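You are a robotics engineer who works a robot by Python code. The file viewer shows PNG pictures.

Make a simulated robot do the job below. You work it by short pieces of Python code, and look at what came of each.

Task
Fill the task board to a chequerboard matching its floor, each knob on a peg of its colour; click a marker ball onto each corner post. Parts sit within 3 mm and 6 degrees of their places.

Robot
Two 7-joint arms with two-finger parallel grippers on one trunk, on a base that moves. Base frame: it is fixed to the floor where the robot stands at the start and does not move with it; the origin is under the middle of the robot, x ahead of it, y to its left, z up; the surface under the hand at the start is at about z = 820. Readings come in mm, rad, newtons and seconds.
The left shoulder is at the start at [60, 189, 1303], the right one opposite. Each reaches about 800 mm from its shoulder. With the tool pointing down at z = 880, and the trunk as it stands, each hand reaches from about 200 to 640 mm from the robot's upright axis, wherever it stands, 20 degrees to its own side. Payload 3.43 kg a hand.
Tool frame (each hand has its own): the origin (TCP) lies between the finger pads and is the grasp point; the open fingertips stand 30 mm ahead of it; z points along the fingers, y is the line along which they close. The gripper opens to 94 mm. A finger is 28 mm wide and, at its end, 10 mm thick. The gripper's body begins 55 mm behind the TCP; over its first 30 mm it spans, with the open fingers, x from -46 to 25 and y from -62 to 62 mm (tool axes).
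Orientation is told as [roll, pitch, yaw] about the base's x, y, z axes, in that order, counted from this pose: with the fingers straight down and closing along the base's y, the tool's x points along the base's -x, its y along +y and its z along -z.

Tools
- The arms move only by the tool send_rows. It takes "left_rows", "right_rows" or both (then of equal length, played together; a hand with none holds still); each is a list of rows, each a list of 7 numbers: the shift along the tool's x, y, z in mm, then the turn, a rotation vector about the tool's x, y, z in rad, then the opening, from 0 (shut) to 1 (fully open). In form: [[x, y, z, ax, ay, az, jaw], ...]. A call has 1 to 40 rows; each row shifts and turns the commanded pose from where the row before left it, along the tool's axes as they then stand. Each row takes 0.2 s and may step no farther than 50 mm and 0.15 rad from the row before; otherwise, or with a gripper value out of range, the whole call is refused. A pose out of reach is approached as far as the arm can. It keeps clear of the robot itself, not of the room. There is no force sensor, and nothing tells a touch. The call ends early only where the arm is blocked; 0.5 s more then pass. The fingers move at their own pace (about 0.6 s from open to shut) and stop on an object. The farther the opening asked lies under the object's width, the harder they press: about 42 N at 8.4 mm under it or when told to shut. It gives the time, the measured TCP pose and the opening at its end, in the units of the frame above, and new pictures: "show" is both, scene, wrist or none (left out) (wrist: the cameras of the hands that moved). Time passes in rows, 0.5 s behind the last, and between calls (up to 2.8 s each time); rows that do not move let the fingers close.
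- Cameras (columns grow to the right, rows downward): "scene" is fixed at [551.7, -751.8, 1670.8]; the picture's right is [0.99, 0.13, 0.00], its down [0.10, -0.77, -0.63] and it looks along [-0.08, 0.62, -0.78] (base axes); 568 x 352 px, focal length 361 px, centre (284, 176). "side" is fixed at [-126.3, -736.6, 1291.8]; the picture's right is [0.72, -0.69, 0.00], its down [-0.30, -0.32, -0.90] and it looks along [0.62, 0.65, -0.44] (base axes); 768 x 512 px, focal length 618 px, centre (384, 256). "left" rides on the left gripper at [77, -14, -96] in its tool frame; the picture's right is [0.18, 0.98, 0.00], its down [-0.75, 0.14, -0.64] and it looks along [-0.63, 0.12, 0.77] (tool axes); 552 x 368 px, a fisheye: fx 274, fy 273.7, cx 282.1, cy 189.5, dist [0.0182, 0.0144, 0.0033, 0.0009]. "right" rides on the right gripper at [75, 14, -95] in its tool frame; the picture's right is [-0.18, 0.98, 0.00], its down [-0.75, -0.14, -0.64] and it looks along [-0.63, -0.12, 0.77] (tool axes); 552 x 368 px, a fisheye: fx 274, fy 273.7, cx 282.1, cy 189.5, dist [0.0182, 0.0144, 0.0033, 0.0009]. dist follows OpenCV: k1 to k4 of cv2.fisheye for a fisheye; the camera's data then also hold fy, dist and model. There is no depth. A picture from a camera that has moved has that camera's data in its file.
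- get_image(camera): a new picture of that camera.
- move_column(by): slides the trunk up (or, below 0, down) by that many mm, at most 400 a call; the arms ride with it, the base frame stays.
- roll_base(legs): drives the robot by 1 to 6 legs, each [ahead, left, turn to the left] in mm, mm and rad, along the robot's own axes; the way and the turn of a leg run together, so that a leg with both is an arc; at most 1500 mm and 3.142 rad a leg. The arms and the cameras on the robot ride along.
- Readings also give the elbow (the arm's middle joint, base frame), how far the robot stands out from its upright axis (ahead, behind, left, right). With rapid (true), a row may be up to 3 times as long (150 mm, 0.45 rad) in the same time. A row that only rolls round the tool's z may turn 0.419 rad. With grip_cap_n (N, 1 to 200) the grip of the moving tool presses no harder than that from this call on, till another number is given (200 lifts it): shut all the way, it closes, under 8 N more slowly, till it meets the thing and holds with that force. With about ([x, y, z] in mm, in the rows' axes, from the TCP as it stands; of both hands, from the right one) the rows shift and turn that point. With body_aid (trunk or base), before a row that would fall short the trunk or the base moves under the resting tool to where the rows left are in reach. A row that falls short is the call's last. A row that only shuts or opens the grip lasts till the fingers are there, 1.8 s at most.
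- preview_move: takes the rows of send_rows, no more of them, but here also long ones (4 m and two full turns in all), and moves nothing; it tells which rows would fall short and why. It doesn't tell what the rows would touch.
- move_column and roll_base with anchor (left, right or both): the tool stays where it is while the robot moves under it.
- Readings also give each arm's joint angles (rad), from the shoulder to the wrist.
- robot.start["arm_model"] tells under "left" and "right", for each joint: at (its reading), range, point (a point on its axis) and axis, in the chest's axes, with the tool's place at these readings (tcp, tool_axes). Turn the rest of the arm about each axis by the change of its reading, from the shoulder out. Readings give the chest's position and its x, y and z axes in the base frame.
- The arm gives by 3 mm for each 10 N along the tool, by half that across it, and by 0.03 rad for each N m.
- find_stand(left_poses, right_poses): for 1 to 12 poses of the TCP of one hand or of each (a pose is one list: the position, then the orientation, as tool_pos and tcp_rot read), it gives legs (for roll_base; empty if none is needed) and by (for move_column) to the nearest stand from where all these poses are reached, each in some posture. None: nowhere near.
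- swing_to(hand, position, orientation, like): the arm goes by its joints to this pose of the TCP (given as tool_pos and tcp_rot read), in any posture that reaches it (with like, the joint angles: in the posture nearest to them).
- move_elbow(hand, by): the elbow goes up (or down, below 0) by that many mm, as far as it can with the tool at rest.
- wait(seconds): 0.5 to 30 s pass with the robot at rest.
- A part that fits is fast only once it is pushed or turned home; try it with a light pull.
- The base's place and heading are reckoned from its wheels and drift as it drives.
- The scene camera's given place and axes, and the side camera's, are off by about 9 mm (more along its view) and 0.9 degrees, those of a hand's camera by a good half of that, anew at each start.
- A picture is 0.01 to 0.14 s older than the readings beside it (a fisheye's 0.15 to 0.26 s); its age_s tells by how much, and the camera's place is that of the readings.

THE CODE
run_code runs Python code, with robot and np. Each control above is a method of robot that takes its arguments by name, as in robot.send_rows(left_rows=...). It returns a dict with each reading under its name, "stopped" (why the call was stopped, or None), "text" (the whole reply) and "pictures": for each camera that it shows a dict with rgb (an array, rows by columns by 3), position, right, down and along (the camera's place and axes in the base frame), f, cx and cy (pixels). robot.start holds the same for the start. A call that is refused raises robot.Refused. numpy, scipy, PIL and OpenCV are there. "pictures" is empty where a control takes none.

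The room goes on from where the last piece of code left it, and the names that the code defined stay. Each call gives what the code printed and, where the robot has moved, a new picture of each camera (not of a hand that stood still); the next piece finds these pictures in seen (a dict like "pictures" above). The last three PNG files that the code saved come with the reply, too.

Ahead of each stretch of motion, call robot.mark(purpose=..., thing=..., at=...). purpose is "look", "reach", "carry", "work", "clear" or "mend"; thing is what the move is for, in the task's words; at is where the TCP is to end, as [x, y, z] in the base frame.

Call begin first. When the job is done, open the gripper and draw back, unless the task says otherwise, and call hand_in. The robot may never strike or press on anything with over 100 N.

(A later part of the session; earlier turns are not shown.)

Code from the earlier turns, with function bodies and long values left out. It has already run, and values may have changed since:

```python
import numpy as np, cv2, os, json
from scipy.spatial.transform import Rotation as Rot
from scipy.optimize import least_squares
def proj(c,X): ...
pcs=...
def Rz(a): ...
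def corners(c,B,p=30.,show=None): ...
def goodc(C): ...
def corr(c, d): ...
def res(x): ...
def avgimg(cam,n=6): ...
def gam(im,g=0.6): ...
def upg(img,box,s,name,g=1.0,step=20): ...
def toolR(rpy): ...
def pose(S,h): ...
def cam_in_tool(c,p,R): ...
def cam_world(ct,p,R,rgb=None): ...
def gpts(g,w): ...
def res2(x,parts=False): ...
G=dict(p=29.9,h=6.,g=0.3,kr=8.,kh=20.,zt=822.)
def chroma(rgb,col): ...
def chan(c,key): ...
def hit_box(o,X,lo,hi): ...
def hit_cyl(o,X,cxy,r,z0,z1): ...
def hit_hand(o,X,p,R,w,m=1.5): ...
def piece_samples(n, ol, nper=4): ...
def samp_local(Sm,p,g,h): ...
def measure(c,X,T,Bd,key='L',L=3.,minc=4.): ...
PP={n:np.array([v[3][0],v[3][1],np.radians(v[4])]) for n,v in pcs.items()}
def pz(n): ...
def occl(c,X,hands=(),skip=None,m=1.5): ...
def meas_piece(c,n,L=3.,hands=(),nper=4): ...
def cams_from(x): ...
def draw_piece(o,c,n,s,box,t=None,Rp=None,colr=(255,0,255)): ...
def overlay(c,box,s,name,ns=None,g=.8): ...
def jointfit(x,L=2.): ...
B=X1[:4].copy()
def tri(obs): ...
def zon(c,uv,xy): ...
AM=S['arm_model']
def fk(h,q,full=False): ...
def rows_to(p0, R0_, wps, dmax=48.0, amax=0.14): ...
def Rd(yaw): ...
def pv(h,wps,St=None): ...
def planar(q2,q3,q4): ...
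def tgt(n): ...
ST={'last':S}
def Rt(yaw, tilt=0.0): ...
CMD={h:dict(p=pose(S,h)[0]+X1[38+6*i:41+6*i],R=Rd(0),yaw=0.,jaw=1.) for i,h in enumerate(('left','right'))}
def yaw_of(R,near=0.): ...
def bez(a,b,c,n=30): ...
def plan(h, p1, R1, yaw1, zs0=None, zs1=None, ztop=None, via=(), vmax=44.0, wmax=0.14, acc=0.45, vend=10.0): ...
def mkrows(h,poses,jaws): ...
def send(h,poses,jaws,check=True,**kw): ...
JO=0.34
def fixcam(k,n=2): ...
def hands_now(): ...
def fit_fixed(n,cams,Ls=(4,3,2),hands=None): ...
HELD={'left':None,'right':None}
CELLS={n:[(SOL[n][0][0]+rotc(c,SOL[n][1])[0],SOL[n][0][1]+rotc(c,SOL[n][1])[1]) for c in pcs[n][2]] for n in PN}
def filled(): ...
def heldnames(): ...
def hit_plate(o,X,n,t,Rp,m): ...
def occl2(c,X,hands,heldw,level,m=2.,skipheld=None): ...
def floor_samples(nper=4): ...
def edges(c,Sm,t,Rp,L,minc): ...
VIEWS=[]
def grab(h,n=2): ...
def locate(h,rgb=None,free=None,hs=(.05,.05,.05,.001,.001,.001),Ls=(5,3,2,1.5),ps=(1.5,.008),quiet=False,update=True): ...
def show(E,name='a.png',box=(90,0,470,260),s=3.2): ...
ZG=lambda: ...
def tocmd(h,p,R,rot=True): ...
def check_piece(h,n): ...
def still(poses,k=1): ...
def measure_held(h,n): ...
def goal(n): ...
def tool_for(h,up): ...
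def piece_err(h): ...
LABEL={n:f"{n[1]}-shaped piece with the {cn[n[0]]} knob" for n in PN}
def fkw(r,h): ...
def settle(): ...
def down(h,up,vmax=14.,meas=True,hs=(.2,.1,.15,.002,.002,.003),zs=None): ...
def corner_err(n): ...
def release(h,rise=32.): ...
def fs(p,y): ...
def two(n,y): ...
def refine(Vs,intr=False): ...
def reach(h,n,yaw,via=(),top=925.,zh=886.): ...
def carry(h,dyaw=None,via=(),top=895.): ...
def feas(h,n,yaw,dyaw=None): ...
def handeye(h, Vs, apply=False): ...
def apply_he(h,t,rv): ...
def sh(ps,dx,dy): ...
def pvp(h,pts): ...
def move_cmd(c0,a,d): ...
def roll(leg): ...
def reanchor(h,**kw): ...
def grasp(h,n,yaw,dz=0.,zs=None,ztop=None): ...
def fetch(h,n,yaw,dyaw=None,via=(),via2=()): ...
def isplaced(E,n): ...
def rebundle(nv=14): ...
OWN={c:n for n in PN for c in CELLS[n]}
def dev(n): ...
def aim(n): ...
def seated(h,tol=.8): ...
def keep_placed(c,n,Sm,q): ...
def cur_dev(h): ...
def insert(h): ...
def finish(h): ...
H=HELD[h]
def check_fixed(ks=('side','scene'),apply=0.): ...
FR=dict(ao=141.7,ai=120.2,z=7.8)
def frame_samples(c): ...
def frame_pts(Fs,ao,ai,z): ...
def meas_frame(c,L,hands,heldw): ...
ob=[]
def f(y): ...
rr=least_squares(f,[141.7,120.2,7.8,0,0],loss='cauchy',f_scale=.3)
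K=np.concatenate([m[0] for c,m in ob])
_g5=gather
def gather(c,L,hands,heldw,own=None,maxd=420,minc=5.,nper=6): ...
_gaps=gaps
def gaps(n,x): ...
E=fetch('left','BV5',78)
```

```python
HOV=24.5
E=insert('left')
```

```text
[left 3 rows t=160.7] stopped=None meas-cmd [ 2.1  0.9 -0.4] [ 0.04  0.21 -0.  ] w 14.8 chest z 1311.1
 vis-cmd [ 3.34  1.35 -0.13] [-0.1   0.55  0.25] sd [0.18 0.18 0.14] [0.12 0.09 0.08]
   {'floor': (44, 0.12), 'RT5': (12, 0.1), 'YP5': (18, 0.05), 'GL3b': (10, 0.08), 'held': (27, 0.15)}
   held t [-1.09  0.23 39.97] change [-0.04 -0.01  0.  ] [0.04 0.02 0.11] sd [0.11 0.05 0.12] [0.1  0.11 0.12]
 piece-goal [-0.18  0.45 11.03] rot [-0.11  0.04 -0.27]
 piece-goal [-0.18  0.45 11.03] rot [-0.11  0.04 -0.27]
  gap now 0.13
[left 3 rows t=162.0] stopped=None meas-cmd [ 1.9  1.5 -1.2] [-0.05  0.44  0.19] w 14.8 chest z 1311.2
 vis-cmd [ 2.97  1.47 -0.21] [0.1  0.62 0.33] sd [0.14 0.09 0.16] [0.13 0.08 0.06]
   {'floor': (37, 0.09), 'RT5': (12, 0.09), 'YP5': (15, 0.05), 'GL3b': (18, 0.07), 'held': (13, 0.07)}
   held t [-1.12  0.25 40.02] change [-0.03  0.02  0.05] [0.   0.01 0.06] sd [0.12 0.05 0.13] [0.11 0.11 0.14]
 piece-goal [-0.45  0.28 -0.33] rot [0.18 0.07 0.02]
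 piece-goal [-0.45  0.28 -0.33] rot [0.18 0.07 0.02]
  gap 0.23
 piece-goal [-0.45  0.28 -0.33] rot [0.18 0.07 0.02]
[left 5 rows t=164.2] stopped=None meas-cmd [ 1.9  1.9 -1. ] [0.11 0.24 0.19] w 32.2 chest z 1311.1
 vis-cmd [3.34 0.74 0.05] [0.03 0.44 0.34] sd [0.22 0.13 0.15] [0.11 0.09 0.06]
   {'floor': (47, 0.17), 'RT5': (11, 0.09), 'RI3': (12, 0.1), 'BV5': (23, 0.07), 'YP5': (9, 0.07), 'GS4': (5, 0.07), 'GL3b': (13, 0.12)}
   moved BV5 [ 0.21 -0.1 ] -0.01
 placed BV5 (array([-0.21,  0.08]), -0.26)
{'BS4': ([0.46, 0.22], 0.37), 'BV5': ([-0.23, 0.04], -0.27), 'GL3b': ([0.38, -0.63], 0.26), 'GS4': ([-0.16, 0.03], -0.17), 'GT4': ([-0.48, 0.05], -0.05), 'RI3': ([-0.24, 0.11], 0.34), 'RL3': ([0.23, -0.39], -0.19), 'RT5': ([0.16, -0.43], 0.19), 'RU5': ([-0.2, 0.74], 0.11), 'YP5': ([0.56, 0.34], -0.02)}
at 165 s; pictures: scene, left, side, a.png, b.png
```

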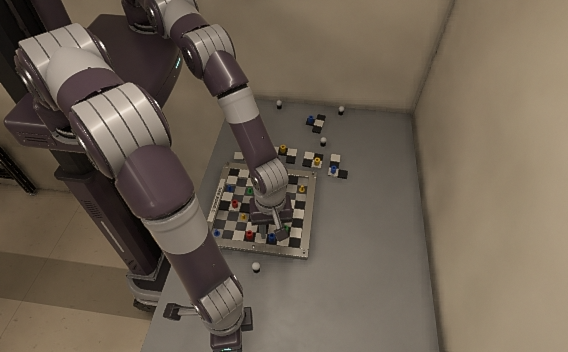

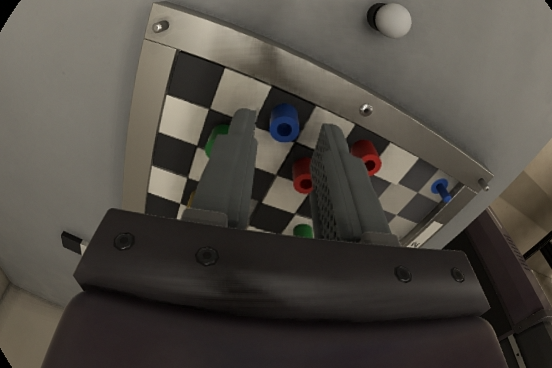

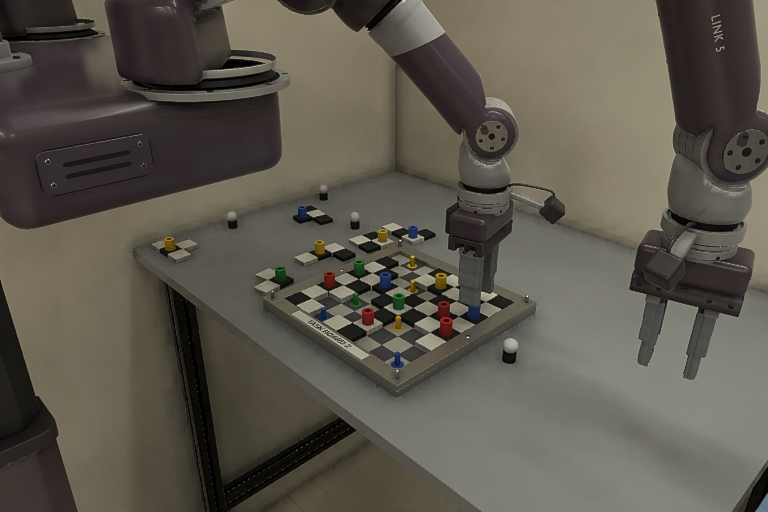

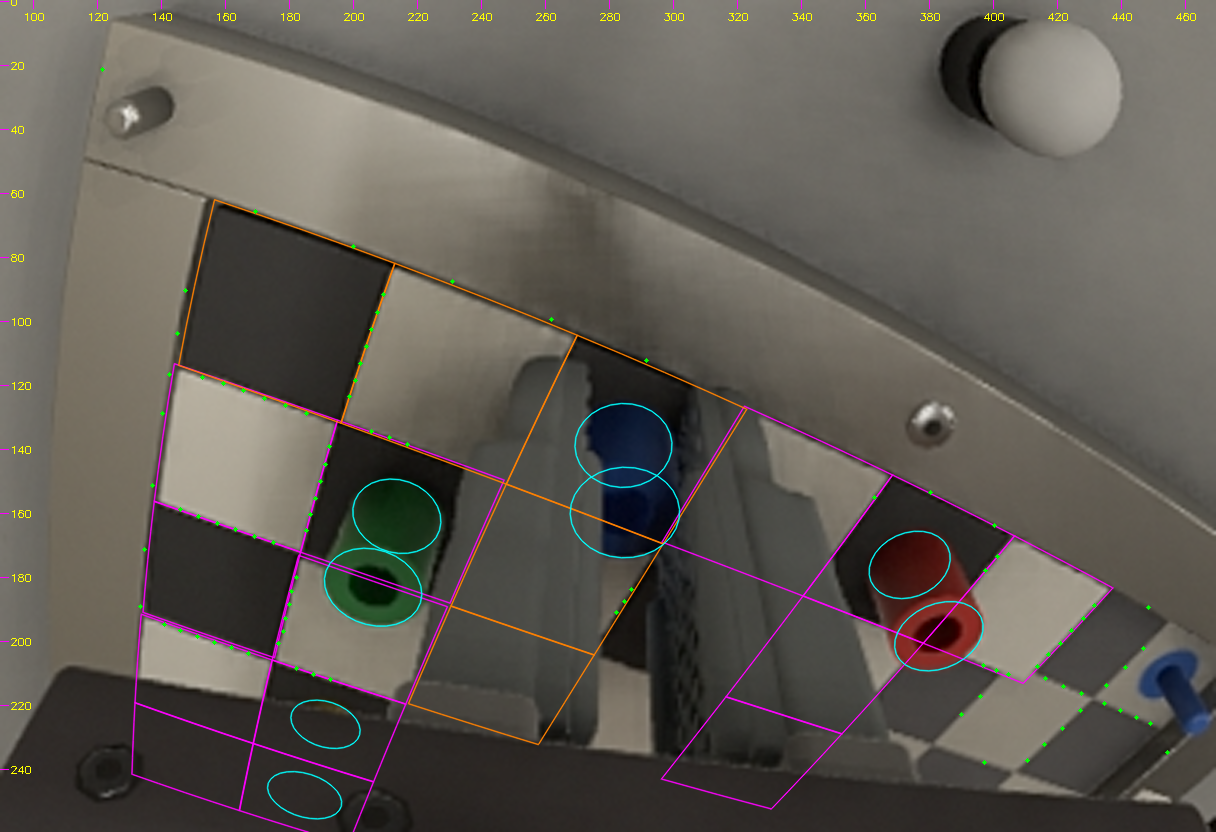

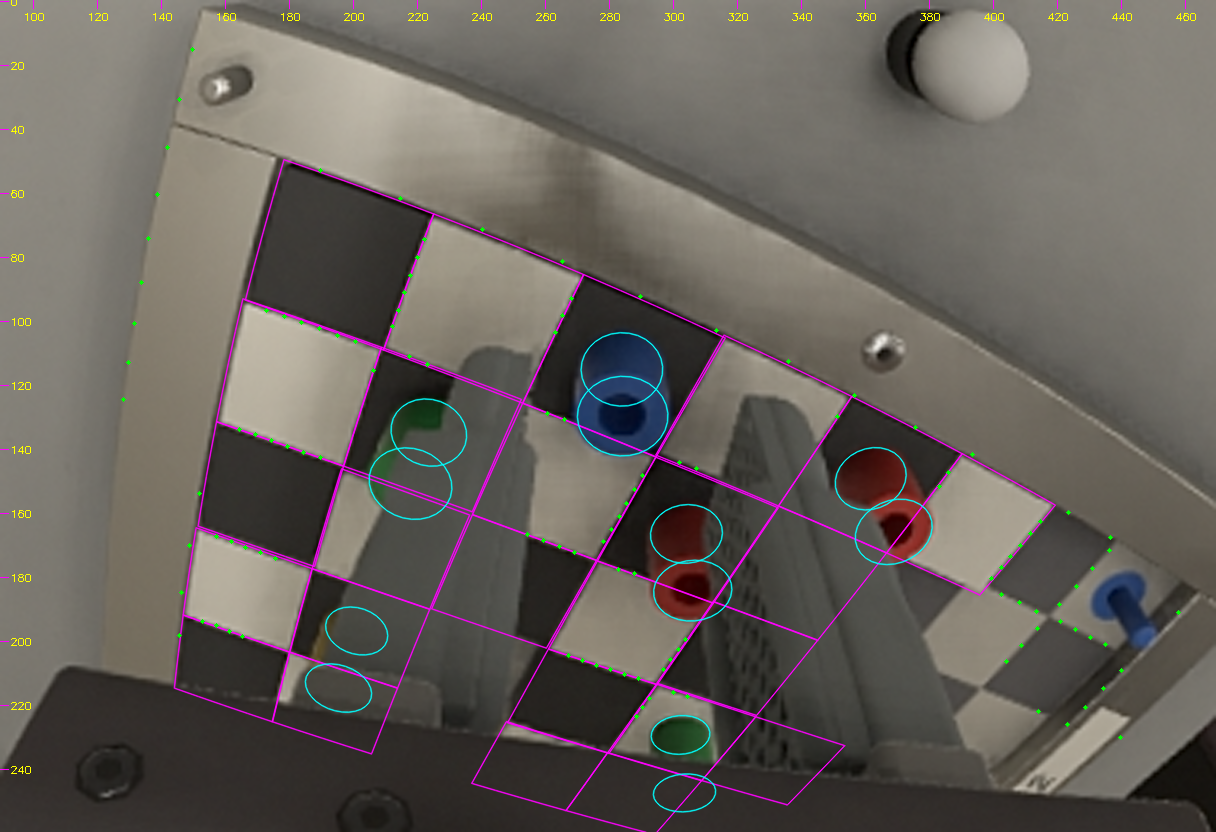

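```python
aim('BT4')
E=fetch('left','BT4',92)
E=insert('left')
```

```text
aim BT4 [0. 0.] 0.23 least gap 0.78
BT4 92 every row is in reach
[left 15 rows t=168.5] stopped=None meas-cmd [0.3 3.1 0.1] [ 0.15  0.33 -0.16] w 32.2 chest z 1312.2
 vis-cmd [0.45 1.09 0.  ] [0.13 0.17 0.04] sd [0.65 0.83 0.29] [0.17 0.1  0.19]
   {'BT4': (45, 0.11), 'YT4': (73, 0.04)}
   moved BT4 [0.23 0.22] -0.05
 knob in tool [ 0.34 -2.79 66.16]
[left 5 rows t=170.7] stopped=None meas-cmd [0.7 1.8 0.5] [0.3  0.11 0.23] w 15.5 chest z 1312.2
 vis-cmd [-0.27 -0.27  0.41] [0.2  0.11 0.38] sd [0.78 0.89 0.22] [0.18 0.08 0.2 ]
   {'BT4': (44, 0.12), 'YT4': (53, 0.05)}
   moved BT4 [-0.86  0.58] 0.27
 held [-1.9   0.09 40.41] tilt [-0.07 -0.06]
[left 13 rows t=174.3] stopped=None meas-cmd [ 2.9 -1.  -0.5] [ 0.01  0.43 -0.03] w 15.5 chest z 1302.5
 vis-cmd [ 3.96 -1.82  0.17] [-0.06  0.23  0.04] sd [0.1  0.14 0.17] [0.06 0.07 0.04]
   {'floor': (52, 0.11), 'RL3': (21, 0.1), 'RU5': (16, 0.07), 'BS4': (32, 0.05), 'YO4': (48, 0.05), 'YL4': (6, 0.03), 'YP5': (6, 0.06), 'GT4': (16, 0.13), 'GS4': (21, 0.06), 'held': (25, 0.11)}
   held t [-1.87  0.09 40.54] change [ 0.03 -0.    0.14] [-0.04  0.04  0.01] sd [0.12 0.07 0.23] [0.16 0.16 0.1 ]
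 piece-goal [ 4.16 -1.76 24.11] rot [-0.31  0.15 -0.36]
[left 4 rows t=176.0] stopped=None meas-cmd [ 2.  -1.4  0.2] [-0.03  0.1   0.13] w 15.5 chest z 1302.5
 vis-cmd [ 3.23 -2.11  0.04] [-0.15 -0.04  0.16] sd [0.08 0.12 0.16] [0.07 0.06 0.04]
   {'floor': (42, 0.12), 'RL3': (13, 0.03), 'RU5': (22, 0.1), 'BS4': (39, 0.08), 'YO4': (47, 0.06), 'GT4': (16, 0.14), 'GS4': (19, 0.08), 'held': (36, 0.14)}
   held t [-1.89  0.05 40.51] change [-0.03 -0.04 -0.03] [0.01 0.01 0.12] sd [0.09 0.05 0.12] [0.11 0.1  0.09]
 piece-goal [-0.51 -0.31 10.21] rot [-0.09 -0.28  0.  ]
 piece-goal [-0.51 -0.31 10.21] rot [-0.09 -0.28  0.  ]
  gap now 0.27
[left 3 rows t=177.8] stopped=None meas-cmd [ 1.4  0.5 -0.3] [-0.14  0.23  0.08] w 15.5 chest z 1302.5
 vis-cmd [ 3.   -1.26  0.24] [-0.28  0.14  0.14] sd [0.07 0.11 0.15] [0.07 0.07 0.04]
   {'floor': (32, 0.16), 'RL3': (23, 0.14), 'RU5': (26, 0.12), 'BS4': (38, 0.05), 'YO4': (36, 0.04), 'GT4': (16, 0.1), 'GS4': (19, 0.09), 'held': (17, 0.17)}
   held t [-1.92  0.13 40.56] change [-0.02  0.08  0.05] [-0.01  0.01 -0.01] sd [0.1  0.06 0.14] [0.11 0.11 0.15]
 piece-goal [-0.43  0.76 -0.05] rot [-0.15  0.18 -0.01]
 piece-goal [-0.43  0.76 -0.05] rot [-0.15  0.18 -0.01]
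  gap 0.34
 piece-goal [-0.43  0.76 -0.05] rot [-0.15  0.18 -0.01]
[left 1 rows t=179.1] stopped=None meas-cmd [ 2.5 -0.  -1. ] [-0.08  0.22  0.18] w 15.5 chest z 1302.5
 vis-cmd [ 2.39 -1.03  0.31] [-0.17  0.07  0.2 ] sd [0.07 0.11 0.15] [0.06 0.07 0.04]
   {'floor': (34, 0.2), 'RL3': (23, 0.11), 'RU5': (26, 0.1), 'BS4': (38, 0.06), 'YO4': (39, 0.04), 'GT4': (16, 0.15), 'GS4': (19, 0.07), 'held': (17, 0.11)}
   held t [-1.91  0.14 40.59] change [0.01 0.01 0.03] [-0.01  0.01 -0.  ] sd [0.1  0.06 0.14] [0.11 0.11 0.15]
 piece-goal [-0.56  0.3  -0.06] rot [ 0.1  -0.06  0.06]
 piece-goal [-0.56  0.3  -0.06] rot [ 0.1  -0.06  0.06]
[left 5 rows t=181.3] stopped=None meas-cmd [1.9 2.1 0.9] [0.03 0.24 0.18] w 32.8 chest z 1302.5
 vis-cmd [3.11 0.63 1.22] [-0.08  0.18  0.22] sd [0.1  0.13 0.16] [0.06 0.06 0.03]
   {'floor': (57, 0.12), 'RL3': (23, 0.12), 'RU5': (23, 0.1), 'BT4': (18, 0.09), 'BS4': (33, 0.09), 'YO4': (56, 0.05), 'YL4': (14, 0.05), 'YP5': (5, 0.05), 'GT4': (16, 0.13), 'GS4': (14, 0.09)}
   moved BT4 [0.1  0.02] -0.11
 placed BT4 (array([-0.46,  0.32]), 0.19)
{'BS4': ([0.47, 0.23], 0.35), 'BT4': ([-0.45, 0.35], 0.15), 'BV5': ([-0.23, 0.03], -0.27), 'GL3b': ([0.39, -0.63], 0.25), 'GS4': ([-0.15, -0.05], -0.32), 'GT4': ([-0.36, 0.14], -0.01), 'RI3': ([-0.24, 0.11], 0.33), 'RL3': ([0.21, -0.42], -0.23), 'RT5': ([0.15, -0.43], 0.19), 'RU5': ([-0.18, 0.74], 0.12), 'YP5': ([0.58, 0.33], -0.05)}
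at 182 s; pictures: scene, left, side, c.png, a.png, b.png
```

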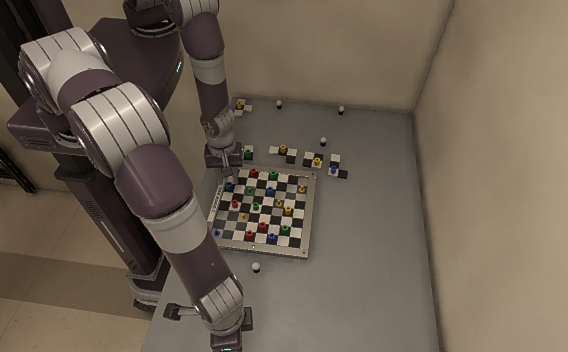

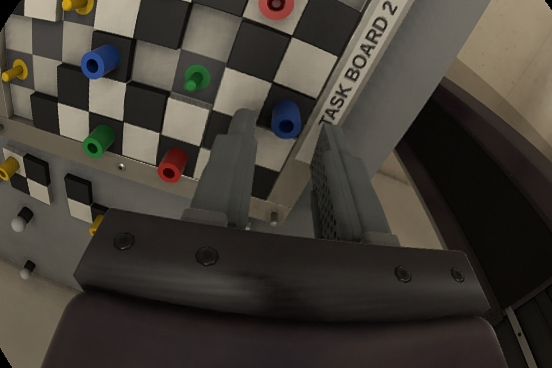

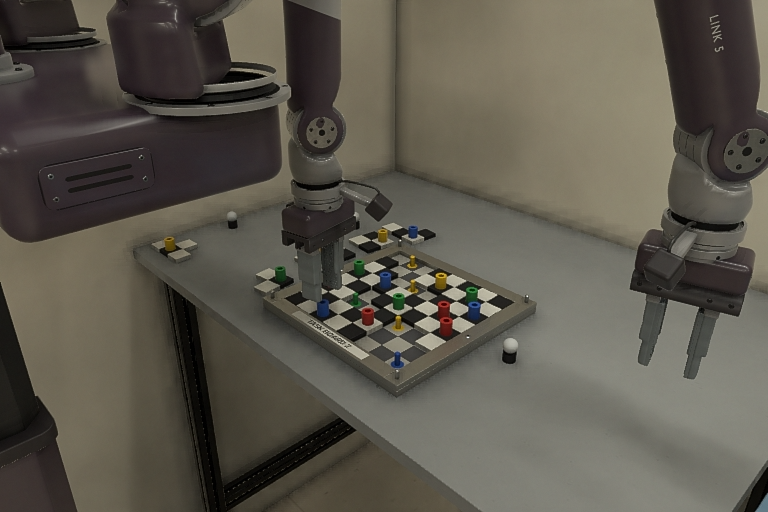

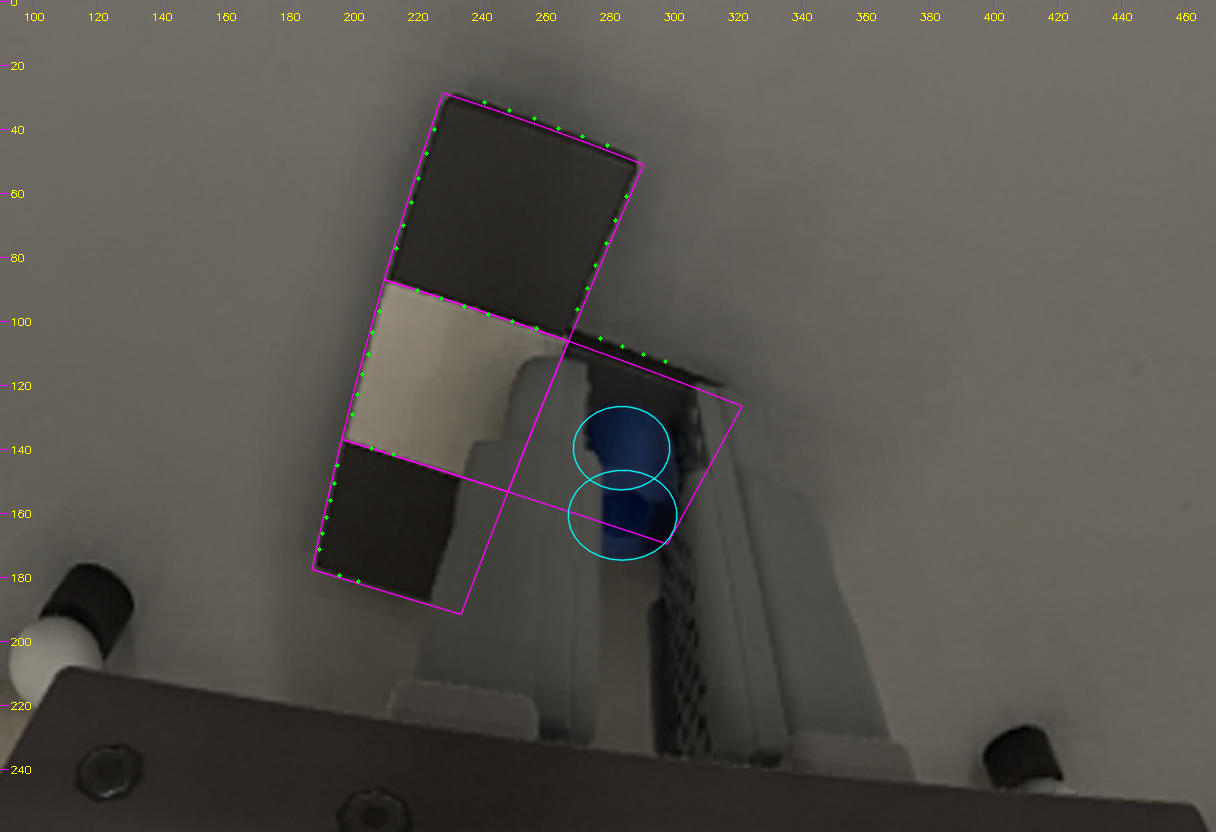

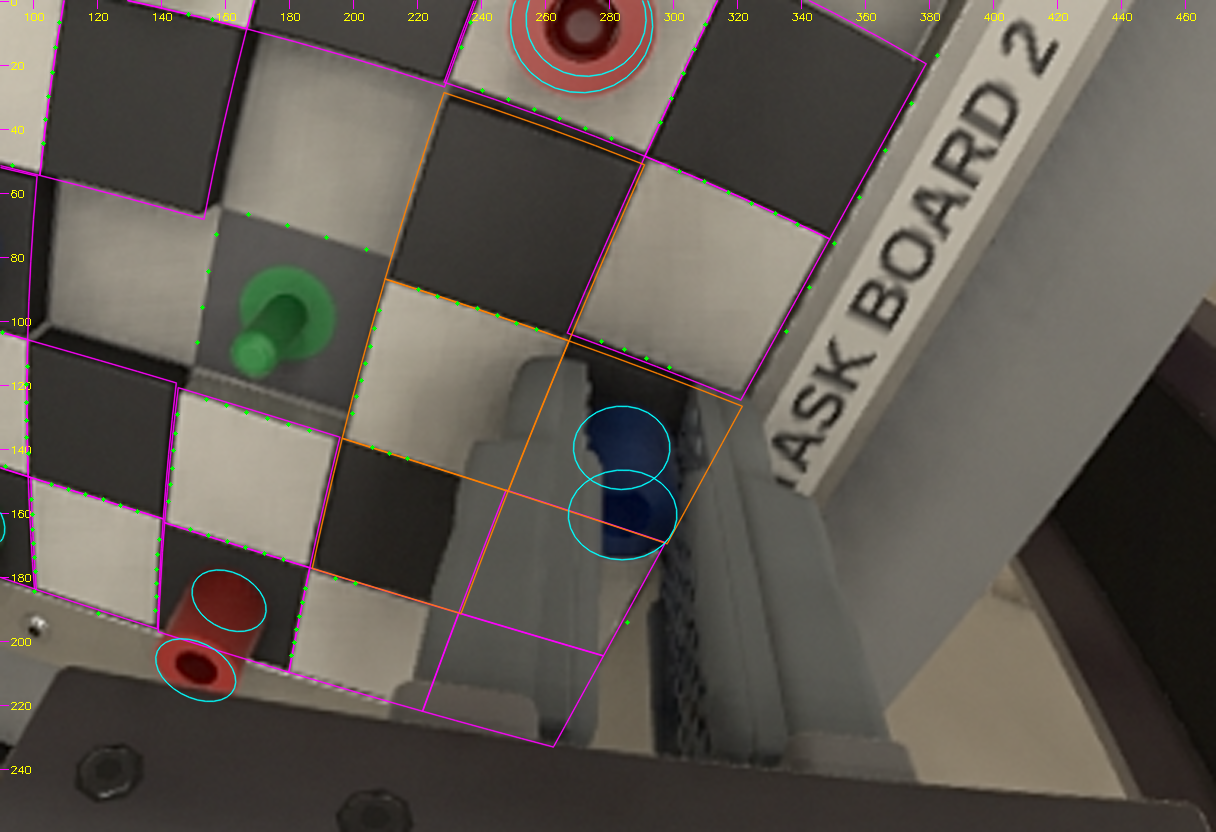

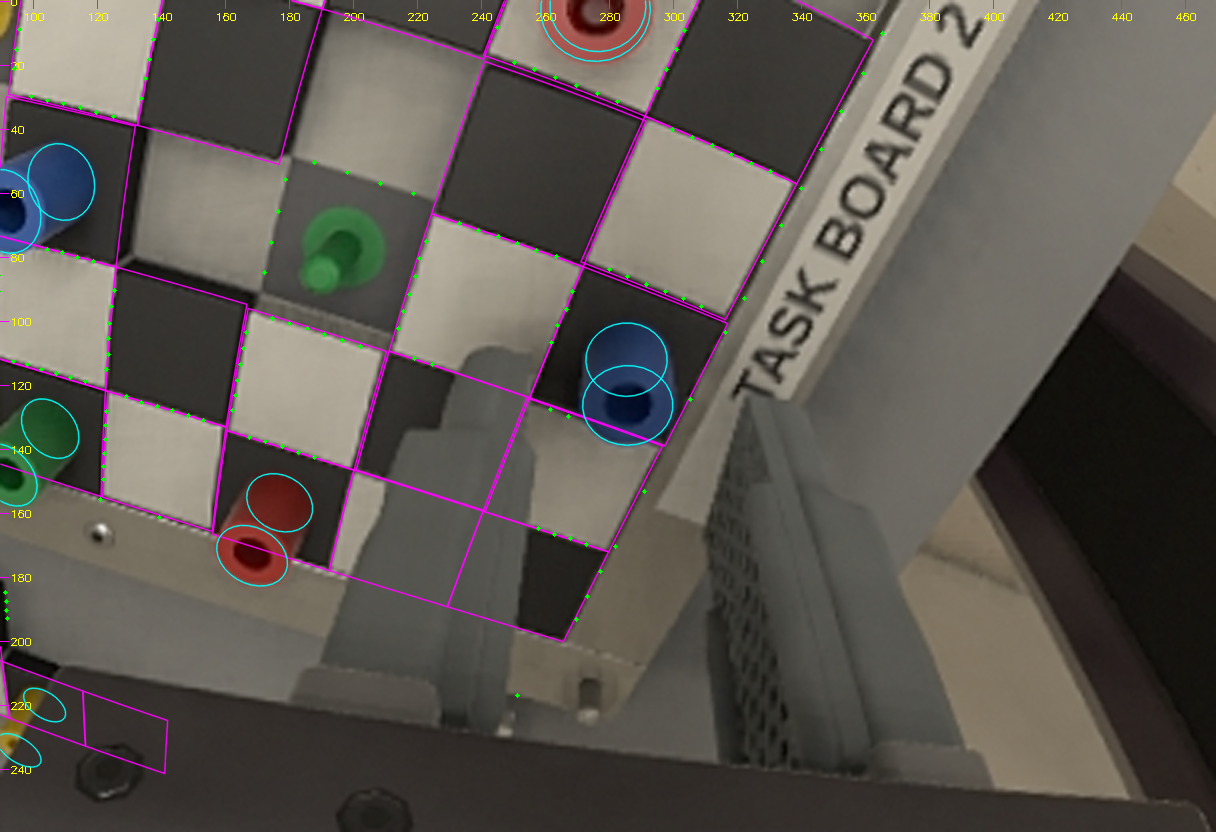

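```python
L_=ST['last']; print(L_['text'])
def ik_path(h,poses,q0=None):
    r=ST['last']; q=np.array(r[h+'_joint angles'] if q0 is None else q0,float); A=np.array(r['chest axes']).T; cp=np.array(r['chest position'])
    P0_,R0__=fk(h,r[h+'_joint angles']); off=CMD[h]['p']-(cp+A@P0_); out=[]; lim=np.array(AM[h]['range']); q3=q[2]
    for p,R in poses:
        for it in range(25):
            P,Rt_,pts,ax=fk(h,q,True)
            e=np.r_[(A.T@(p-off-cp)-P)/300,Rot.from_matrix(A.T@R@Rt_.T).as_rotvec()]
            if np.abs(e).max()<1e-4: break
            J=np.r_[np.cross(ax,P-pts).T/300,ax.T]; W=np.array([1,1,.15,1,1,1,1]); Jw=J*W
            dq=W*(Jw.T@np.linalg.solve(Jw@Jw.T+1e-4*np.eye(6),e)); q=np.clip(q+dq*min(1,.2/np.abs(dq).max()),lim[:,0],lim[:,1])
        P,Rt_,pts,ax=fk(h,q,True); out.append((q.copy(),cp+off+pts@A.T,np.abs(e).max()))
    return out
def tcp_tilt(xy,ztip,yaw,t):
    R=Rt(yaw,t); return np.r_[xy,ztip+14*abs(np.sin(np.radians(t)))]-30*R[:,2],R
for yaw,t in((90,0),(90,20),(120,20),(100,16)):
    p,R=tcp_tilt(PP['YT4'][:2],G['zt']+7+3+26,yaw,t)
    ps=plan('left',p,R,yaw,zs1=p[2]+8,ztop=925)
    o=ik_path('left',ps); print(yaw,t,R[:,2].round(2),'end q',o[-1][0].round(2),'elbow',o[-1][1][3].round(),'wrist',o[-1][1][5].round(),'err',max(x[2] for x in o).round(4))
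    print('  j5',np.round([x[0][4] for x in o],1),'j6',np.round([x[0][5] for x in o],1)); print('  ',robot.preview_move(left_rows=mkrows('left',ps,JO))['text'])
```

```text
time_s: 181.8
left_tool_pos: [324.4, -131.9, 902.4]
left_tcp_rot: [-0.001, -0.008, 1.765]
left_grip_width: 32.8
left_joint angles: [-0.843, 0.925, 0.546, 1.688, 0.398, -0.014, 2.206]
left_elbow: [300.7, -109.6, 1378.5]
right_tool_pos: [438.5, -559.2, 947.2]
right_tcp_rot: [0.004, 0.002, 0.258]
right_grip_width: 32.2
right_joint angles: [0.723, 1.009, 0.316, 1.428, 0.002, 0.391, -0.979]
right_elbow: [336.5, -471.0, 1389.7]
trunk travel left (down, up): [-874.0, 116.0]
robot x, y, heading: [51.2, -88.9, 0.008]
stands out: [440.0, 260.0, 279.0, 530.0]
chest position: [53.0, -86.6, 1302.5]
chest axes: [[1.0, 0.0034, -0.0015], [-0.0034, 1.0, 0.0019], [0.0015, -0.0019, 1.0]]
90 0 [ 0.  0. -1.] end q [ 0.68  0.98  0.61  1.97 -0.   -0.41  0.89] elbow [ 335.  283. 1352.] wrist [ 275.  235. 1091.] err 0.0001
  j5 [ 0.2  0.1  0.   0.   0.   0.   0.  -0.  -0.  -0.  -0.  -0. ] j6 [-0.  -0.1 -0.2 -0.3 -0.4 -0.5 -0.5 -0.5 -0.5 -0.4 -0.4 -0.4]
   every row is in reach
90 20 [ 0.    0.34 -0.94] end q [ 0.31  1.11  0.54  2.09  0.48 -0.77  0.88] elbow [ 393.  193. 1324.] wrist [ 275.  155. 1081.] err 0.0001
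  j5 [0.4 0.4 0.4 0.4 0.5 0.5 0.5 0.5 0.5 0.5 0.5 0.5] j6 [-0.  -0.1 -0.1 -0.2 -0.3 -0.4 -0.5 -0.6 -0.7 -0.7 -0.8 -0.8]
   every row is in reach
120 20 [-0.17  0.3  -0.94] end q [ 0.3   1.06  0.54  1.98  0.8  -0.48  1.07] elbow [ 392.  189. 1342.] wrist [ 315.  166. 1081.] err 0.0001
  j5 [0.4 0.4 0.4 0.4 0.5 0.5 0.6 0.7 0.7 0.8 0.8 0.8] j6 [-0.  -0.1 -0.1 -0.2 -0.2 -0.3 -0.4 -0.4 -0.4 -0.5 -0.5 -0.5]
   every row is in reach
100 16 [-0.05  0.27 -0.96] end q [ 0.38  1.06  0.56  2.05  0.47 -0.63  0.97] elbow [ 384.  210. 1337.] wrist [ 286.  171. 1086.] err 0.0001
  j5 [0.4 0.3 0.3 0.3 0.4 0.4 0.4 0.4 0.5 0.5 0.5 0.5] j6 [-0.  -0.1 -0.1 -0.2 -0.3 -0.4 -0.5 -0.5 -0.6 -0.6 -0.6 -0.6]
   every row is in reach
at 182 s; pictures: scene, side
```

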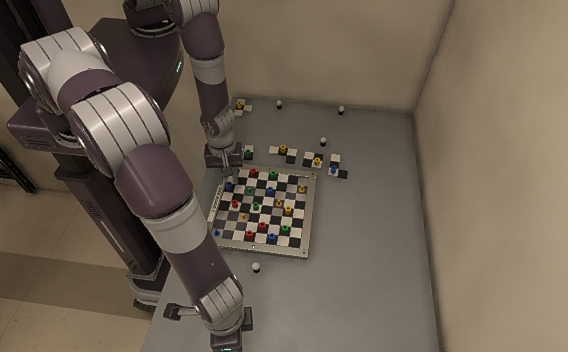

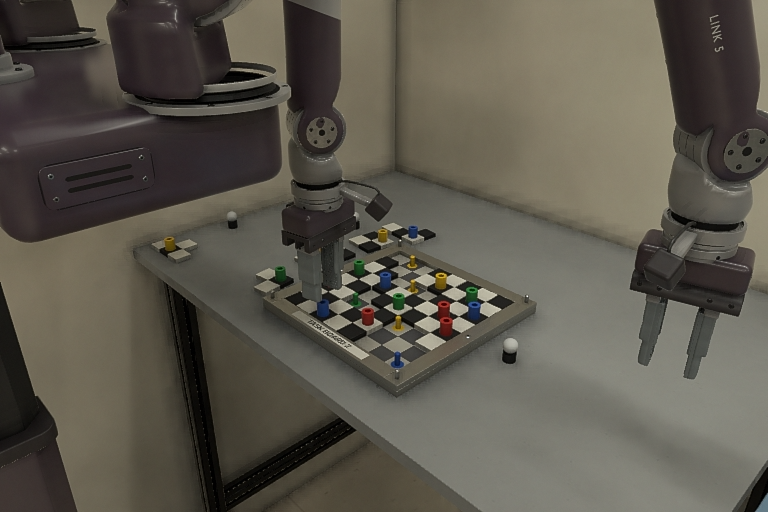

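```python
def sim_cycle(h,xy,ztip,yaw,t,xy2,ztip2,yaw2,pre=()):
    sv={k:(v.copy() if hasattr(v,'copy') else v) for k,v in CMD[h].items()}
    p,R=tcp_tilt(xy,ztip,yaw,t); a=plan(h,p,R,yaw,zs1=p[2]+34,ztop=925)
    CMD[h].update(p=p,R=R,yaw=yaw)
    p2,R2=tcp_tilt(xy2,ztip2,yaw2,t); b=plan(h,p2,R2,yaw2,zs0=p[2]+28,zs1=p2[2]+34,ztop=935)
    CMD[h].update(sv); o=ik_path(h,a+b)
    Q=np.array([x[0] for x in o]); print('rows',len(a),len(b),'err',max(x[2] for x in o).round(4),'max y elbow/wrist',max(x[1][3][1] for x in o).round(),max(x[1][5][1] for x in o).round())
    for j in(4,5,6): print('  j%d'%(j+1),np.round(Q[:,j],1))
    ps=(a+b); k=int(np.ceil(len(ps)/40)); ps=ps[k-1::k]+[ps[-1]] if k>1 else ps
    print('  ',robot.preview_move(**{h+'_rows':mkrows(h,ps[:40],JO)})['text'])
t_,d_=tgt('YT4')
for yaw,t in((112,15),(90,15)):
    sim_cycle('left',PP['YT4'][:2],G['zt']+10,yaw,t,t_[:2],B[2]+10,yaw+d_-360)
```

```text
rows 12 27 err 0.0001 max y elbow/wrist 214.0 179.0
  j5 [ 0.4  0.3  0.3  0.3  0.3  0.4  0.4  0.5  0.5  0.5  0.5  0.5  0.5  0.5  0.5  0.5  0.5  0.5  0.5  0.5  0.4  0.4  0.4  0.4  0.3  0.3  0.2  0.2  0.1 -0.  -0.2
 -0.5 -0.9 -1.5 -2.  -2.2 -2.3 -2.3 -2.3]
  j6 [-0.  -0.1 -0.2 -0.2 -0.3 -0.4 -0.4 -0.5 -0.5 -0.5 -0.5 -0.5 -0.5 -0.5 -0.5 -0.5 -0.5 -0.6 -0.6 -0.5 -0.5 -0.5 -0.5 -0.5 -0.5 -0.4 -0.4 -0.4 -0.3 -0.3 -0.2
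 -0.2 -0.1 -0.1 -0.2 -0.2 -0.3 -0.3 -0.3]
  j7 [2.2 2.2 2.2 2.1 2.  1.8 1.6 1.4 1.2 1.1 1.1 1.1 1.1 1.1 1.  1.  0.9 0.8 0.8 0.7 0.6 0.5 0.5 0.4 0.3 0.2 0.1 0.1 0.  0.  0.  0.2 0.5 0.9 1.3 1.5 1.5 1.5 1.5]
   every row is in reach
rows 12 27 err 0.0001 max y elbow/wrist 221.0 174.0
  j5 [ 0.4  0.3  0.3  0.3  0.3  0.4  0.4  0.4  0.4  0.4  0.4  0.4  0.4  0.4  0.4  0.3  0.3  0.3  0.3  0.3  0.2  0.2  0.2  0.1  0.1  0.  -0.1 -0.2 -0.3 -0.5 -0.8
 -1.2 -1.7 -2.1 -2.3 -2.5 -2.5 -2.5 -2.5]
  j6 [-0.  -0.1 -0.2 -0.3 -0.3 -0.4 -0.5 -0.6 -0.7 -0.7 -0.7 -0.7 -0.7 -0.7 -0.7 -0.7 -0.7 -0.7 -0.7 -0.7 -0.7 -0.6 -0.6 -0.6 -0.5 -0.5 -0.4 -0.4 -0.3 -0.3 -0.2
 -0.2 -0.2 -0.2 -0.3 -0.4 -0.4 -0.4 -0.4]
  j7 [ 2.2  2.2  2.1  2.   1.8  1.6  1.4  1.1  0.9  0.9  0.9  0.9  0.9  0.8  0.8  0.7  0.7  0.6  0.5  0.5  0.4  0.3  0.2  0.1  0.1  0.  -0.  -0.1 -0.   0.   0.2
  0.5  0.9  1.1  1.3  1.3  1.3  1.3  1.3]
   every row is in reach
at 182 s; pictures: scene, side
```

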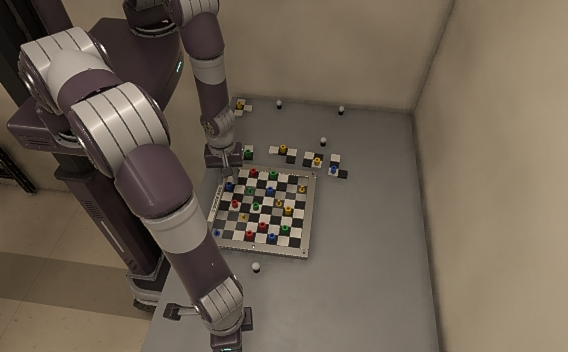

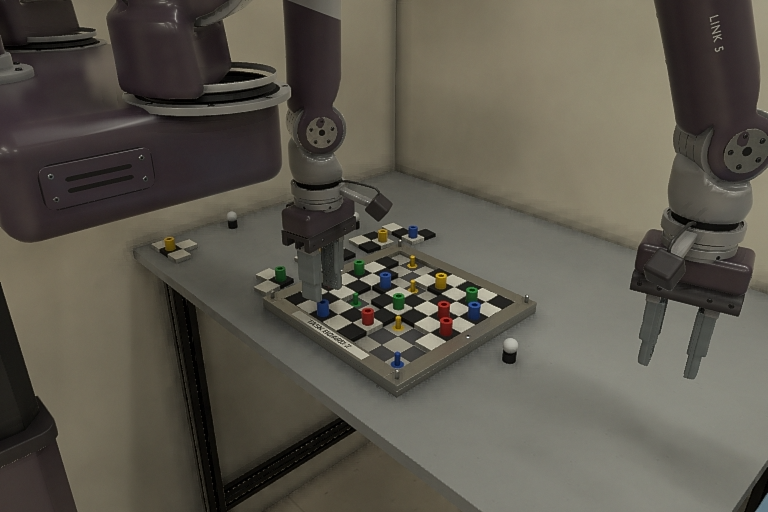

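```python
def chest():
    r=ST['last']; return np.array(r['chest axes']).T,np.array(r['chest position'])
def ik_one(h,p,R,q,off,wrist=None):
    A,cp=chest(); q=np.array(q,float); lim=np.array(AM[h]['range'])
    if wrist is not None: q[4:]=wrist
    for it in range(80):
        P,Rt_,pts,ax=fk(h,q,True); e=(A.T@(p-off-cp)-P)/300; J=np.cross(ax,P-pts).T/300
        if wrist is None: e=np.r_[e,Rot.from_matrix(A.T@R@Rt_.T).as_rotvec()]; J=np.r_[J,ax.T]; W=np.array([1,1,.15,1,1,1,1])
        else: W=np.array([1,1,.15,1,0,0,0])
        if np.abs(e).max()<2e-5: break
        Jw=J*W; dq=W*(Jw.T@np.linalg.solve(Jw@Jw.T+1e-5*np.eye(len(e)),e)); q=q+dq*min(1,.2/np.abs(dq).max())
    return q,A@fk(h,q)[1]
def wristify(h,poses,yaw1):
    # same positions, but between the first and last turning row the wrist joints run evenly to the unflipped posture
    A,cp=chest(); q=np.array(ST['last'][h+'_joint angles'],float); off=CMD[h]['p']-(cp+A@fk(h,q)[0])
    Rs=[CMD[h]['R']]+[R for p,R in poses]; Ps=[CMD[h]['p']]+[p for p,R in poses]
    d=np.r_[0,np.cumsum([Rot.from_matrix(a.T@b).magnitude() for a,b in zip(Rs,Rs[1:])])]; u=d/d[-1]
    i0=np.where(u<1e-6)[0][-1]; i1=np.where(u>1-1e-6)[0][0]
    qa=q.copy()
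    for i in range(i0+1): qa,_=ik_one(h,Ps[i],Rs[i],qa,off)
    qb=ik_path(h,poses[:i1])[-1][0]; sg=1 if h=='left' else -1
    if abs(qb[4])>np.pi/2:
        k=np.sign(qb[4])*np.pi; qb[4]-=k; qb[5]*=-1; qb[6]+=k
        qb,_=ik_one(h,Ps[i1],Rs[i1],qb,off)
    out=[]; qq=qa; Q=[]
    for i in range(1,len(Ps)):
        if i<=i0 or i>=i1: out.append(poses[i-1]); continue
        qq,R=ik_one(h,Ps[i],None,qq,off,qa[4:]+u[i]*(qb[4:]-qa[4:]))
        Ea=Rot.from_matrix(Rs[i0]@ik_one(h,Ps[i0],None,qa,off,qa[4:])[1].T).as_rotvec()
        out.append((Ps[i],R)); Q.append(qq.copy())
    print(' wrist',qa[4:].round(2),'->',qb[4:].round(2),'max dev deg',max(np.degrees(np.arccos(np.clip((a[1]@b[1].T)[2,2],-1,1))) for a,b in zip(out,poses)).round(1),
          'max step',max(Rot.from_matrix(a[1].T@b[1]).magnitude() for a,b in zip(out,out[1:])).round(3))
    return out
h='left'; n='YT4'; YT=(112,15)
pg,Rg=tcp_tilt(PP[n][:2],G['zt']+9.6,*YT)
robot.mark(purpose='reach',thing=LABEL[n],at=[float(v) for v in pg])
p,R=tocmd(h,pg+[0,0,27],Rg)
send(h,plan(h,p,R,YT[0],zs1=p[2]+8,ztop=925),JO); settle()
print(ST['last']['left_elbow'],ST['last']['left_joint angles'],ST['last']['stands out'])
E=locate(h,free={n:1.},ps=(3,.008),Ls=(8,5,3,2,1.5)); show(E,'a.png');
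```

```text
[left 12 rows t=184.9] stopped=None meas-cmd [-0.8  1.1 -0.6] [-0.15  0.39  0.23] w 32.8 chest z 1303.1
[380.3, 216.1, 1340.4] [0.391, 1.014, 0.616, 1.99, 0.525, -0.539, 1.1] [440.0, 260.0, 363.0, 529.0]
 vis-cmd [ 1.31 -1.29  0.8 ] [-0.14  0.68  0.24] sd [0.98 0.97 0.24] [0.24 0.25 0.44]
   {'YT4': (56, 0.08)}
   moved YT4 [0.2  0.21] -0.15
at 185 s; pictures: scene, left, side, a.png
```

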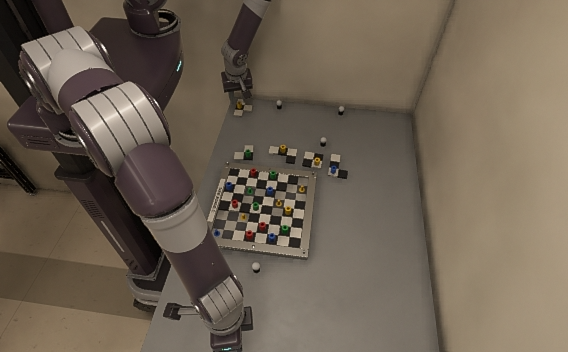

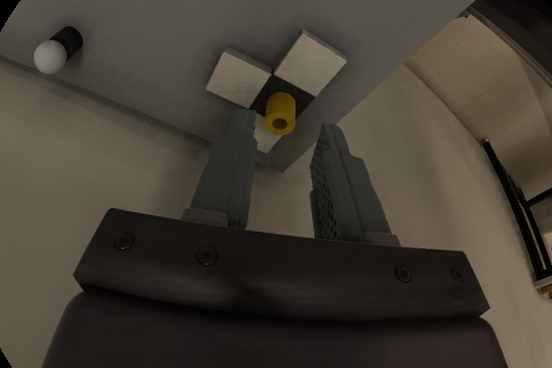

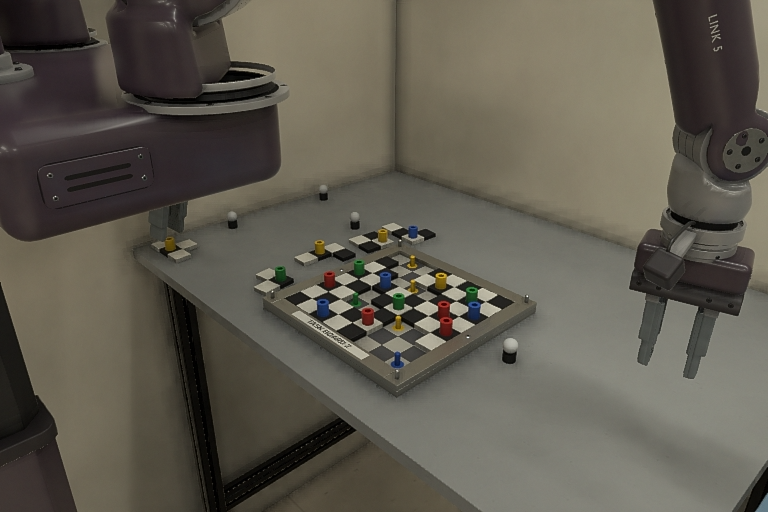

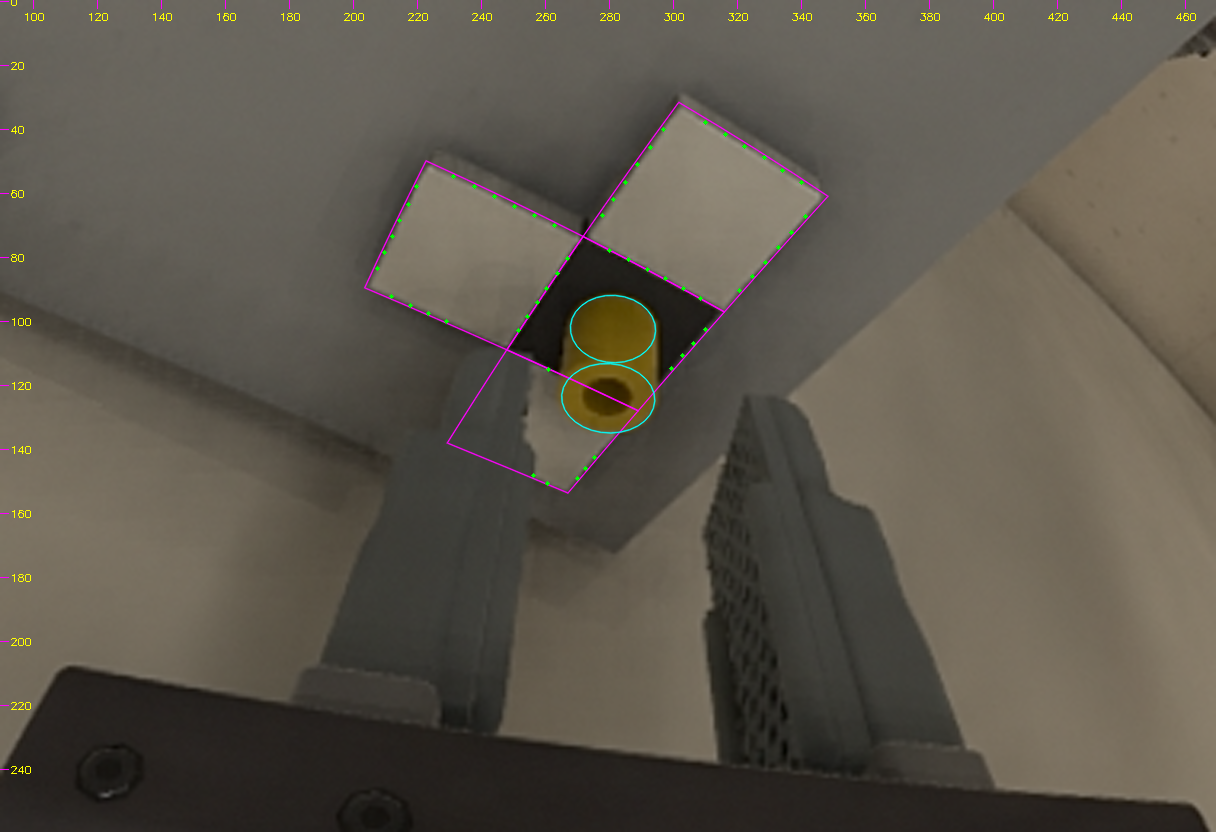

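```python
pg,Rg=tcp_tilt(PP[n][:2],G['zt']+9.6,*YT); p,R=tocmd(h,pg,Rg)
ps=plan(h,p,R,YT[0],zs1=p[2]+12,vmax=25); send(h,still(ps,1),[JO]*len(ps)+[0.]); settle()
E=measure_held(h,n); show(E,'a.png'); aim(n)
pw,Rw=tool_for(h,HOV+1); p,R=tocmd(h,pw,Rw); y=yaw_of(R,-70)
ps0=plan(h,p,R,y,zs0=CMD[h]['p'][2]+28,zs1=p[2]+12,ztop=940,wmax=.125)
ps=wristify(h,ps0,y); print(len(ps))
H=HELD[h]; cor=np.array([[(-r+a)*30,(-q+b)*30,0] for r,q in pcs[n][2] for a in(-.5,.5) for b in(-.5,.5)])
print(np.array([((cor@H['R'].T+H['t'])@R.T+p)[:,2].min() for p,R in ps]).round())
print(np.array([p[:2] for p,R in ps]).round().T)
o=ik_path(h,ps); print(np.array([x[0][4:] for x in o]).round(1).T, max(x[1][3][1] for x in o))
print(robot.preview_move(left_rows=mkrows(h,ps,0.))['text'])
```

```text
[left 5 rows t=187.1] stopped=None meas-cmd [ 0.1  0.9 -0.6] [-0.01  0.25  0.25] w 14.7 chest z 1303.9
 vis-cmd [ 1.53 -1.69  0.73] [0.07 0.5  0.25] sd [1.07 1.06 0.21] [0.32 0.3  0.45]
   {'YT4': (35, 0.06)}
   moved YT4 [-0.22  0.4 ] -0.13
 held [ 2.62  0.29 42.94] tilt [-14.95  -0.25]
 aim YT4 [-0.    0.03] 0.03 least gap 0.8
Traceback (most recent call last):
  File "code63", line 7, in <module>
    ps=wristify(h,ps0,y); print(len(ps))
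  File "code62", line 33, in wristify
    'max step',max(Rot.from_matrix(a[1].T@b[1]).magnitude() for a,b in zip(out,out[1:])).round(3))
               ^^^^^^^^^^^^^^^^^^^^^^^^^^^^^^^^^^^^^^^^^^^^^^^^^^^^^^^^^^^^^^^^^^^^^^^^^^^^^^^
AttributeError: 'float' object has no attribute 'round'
at 188 s; pictures: scene, left, side, a.png
```

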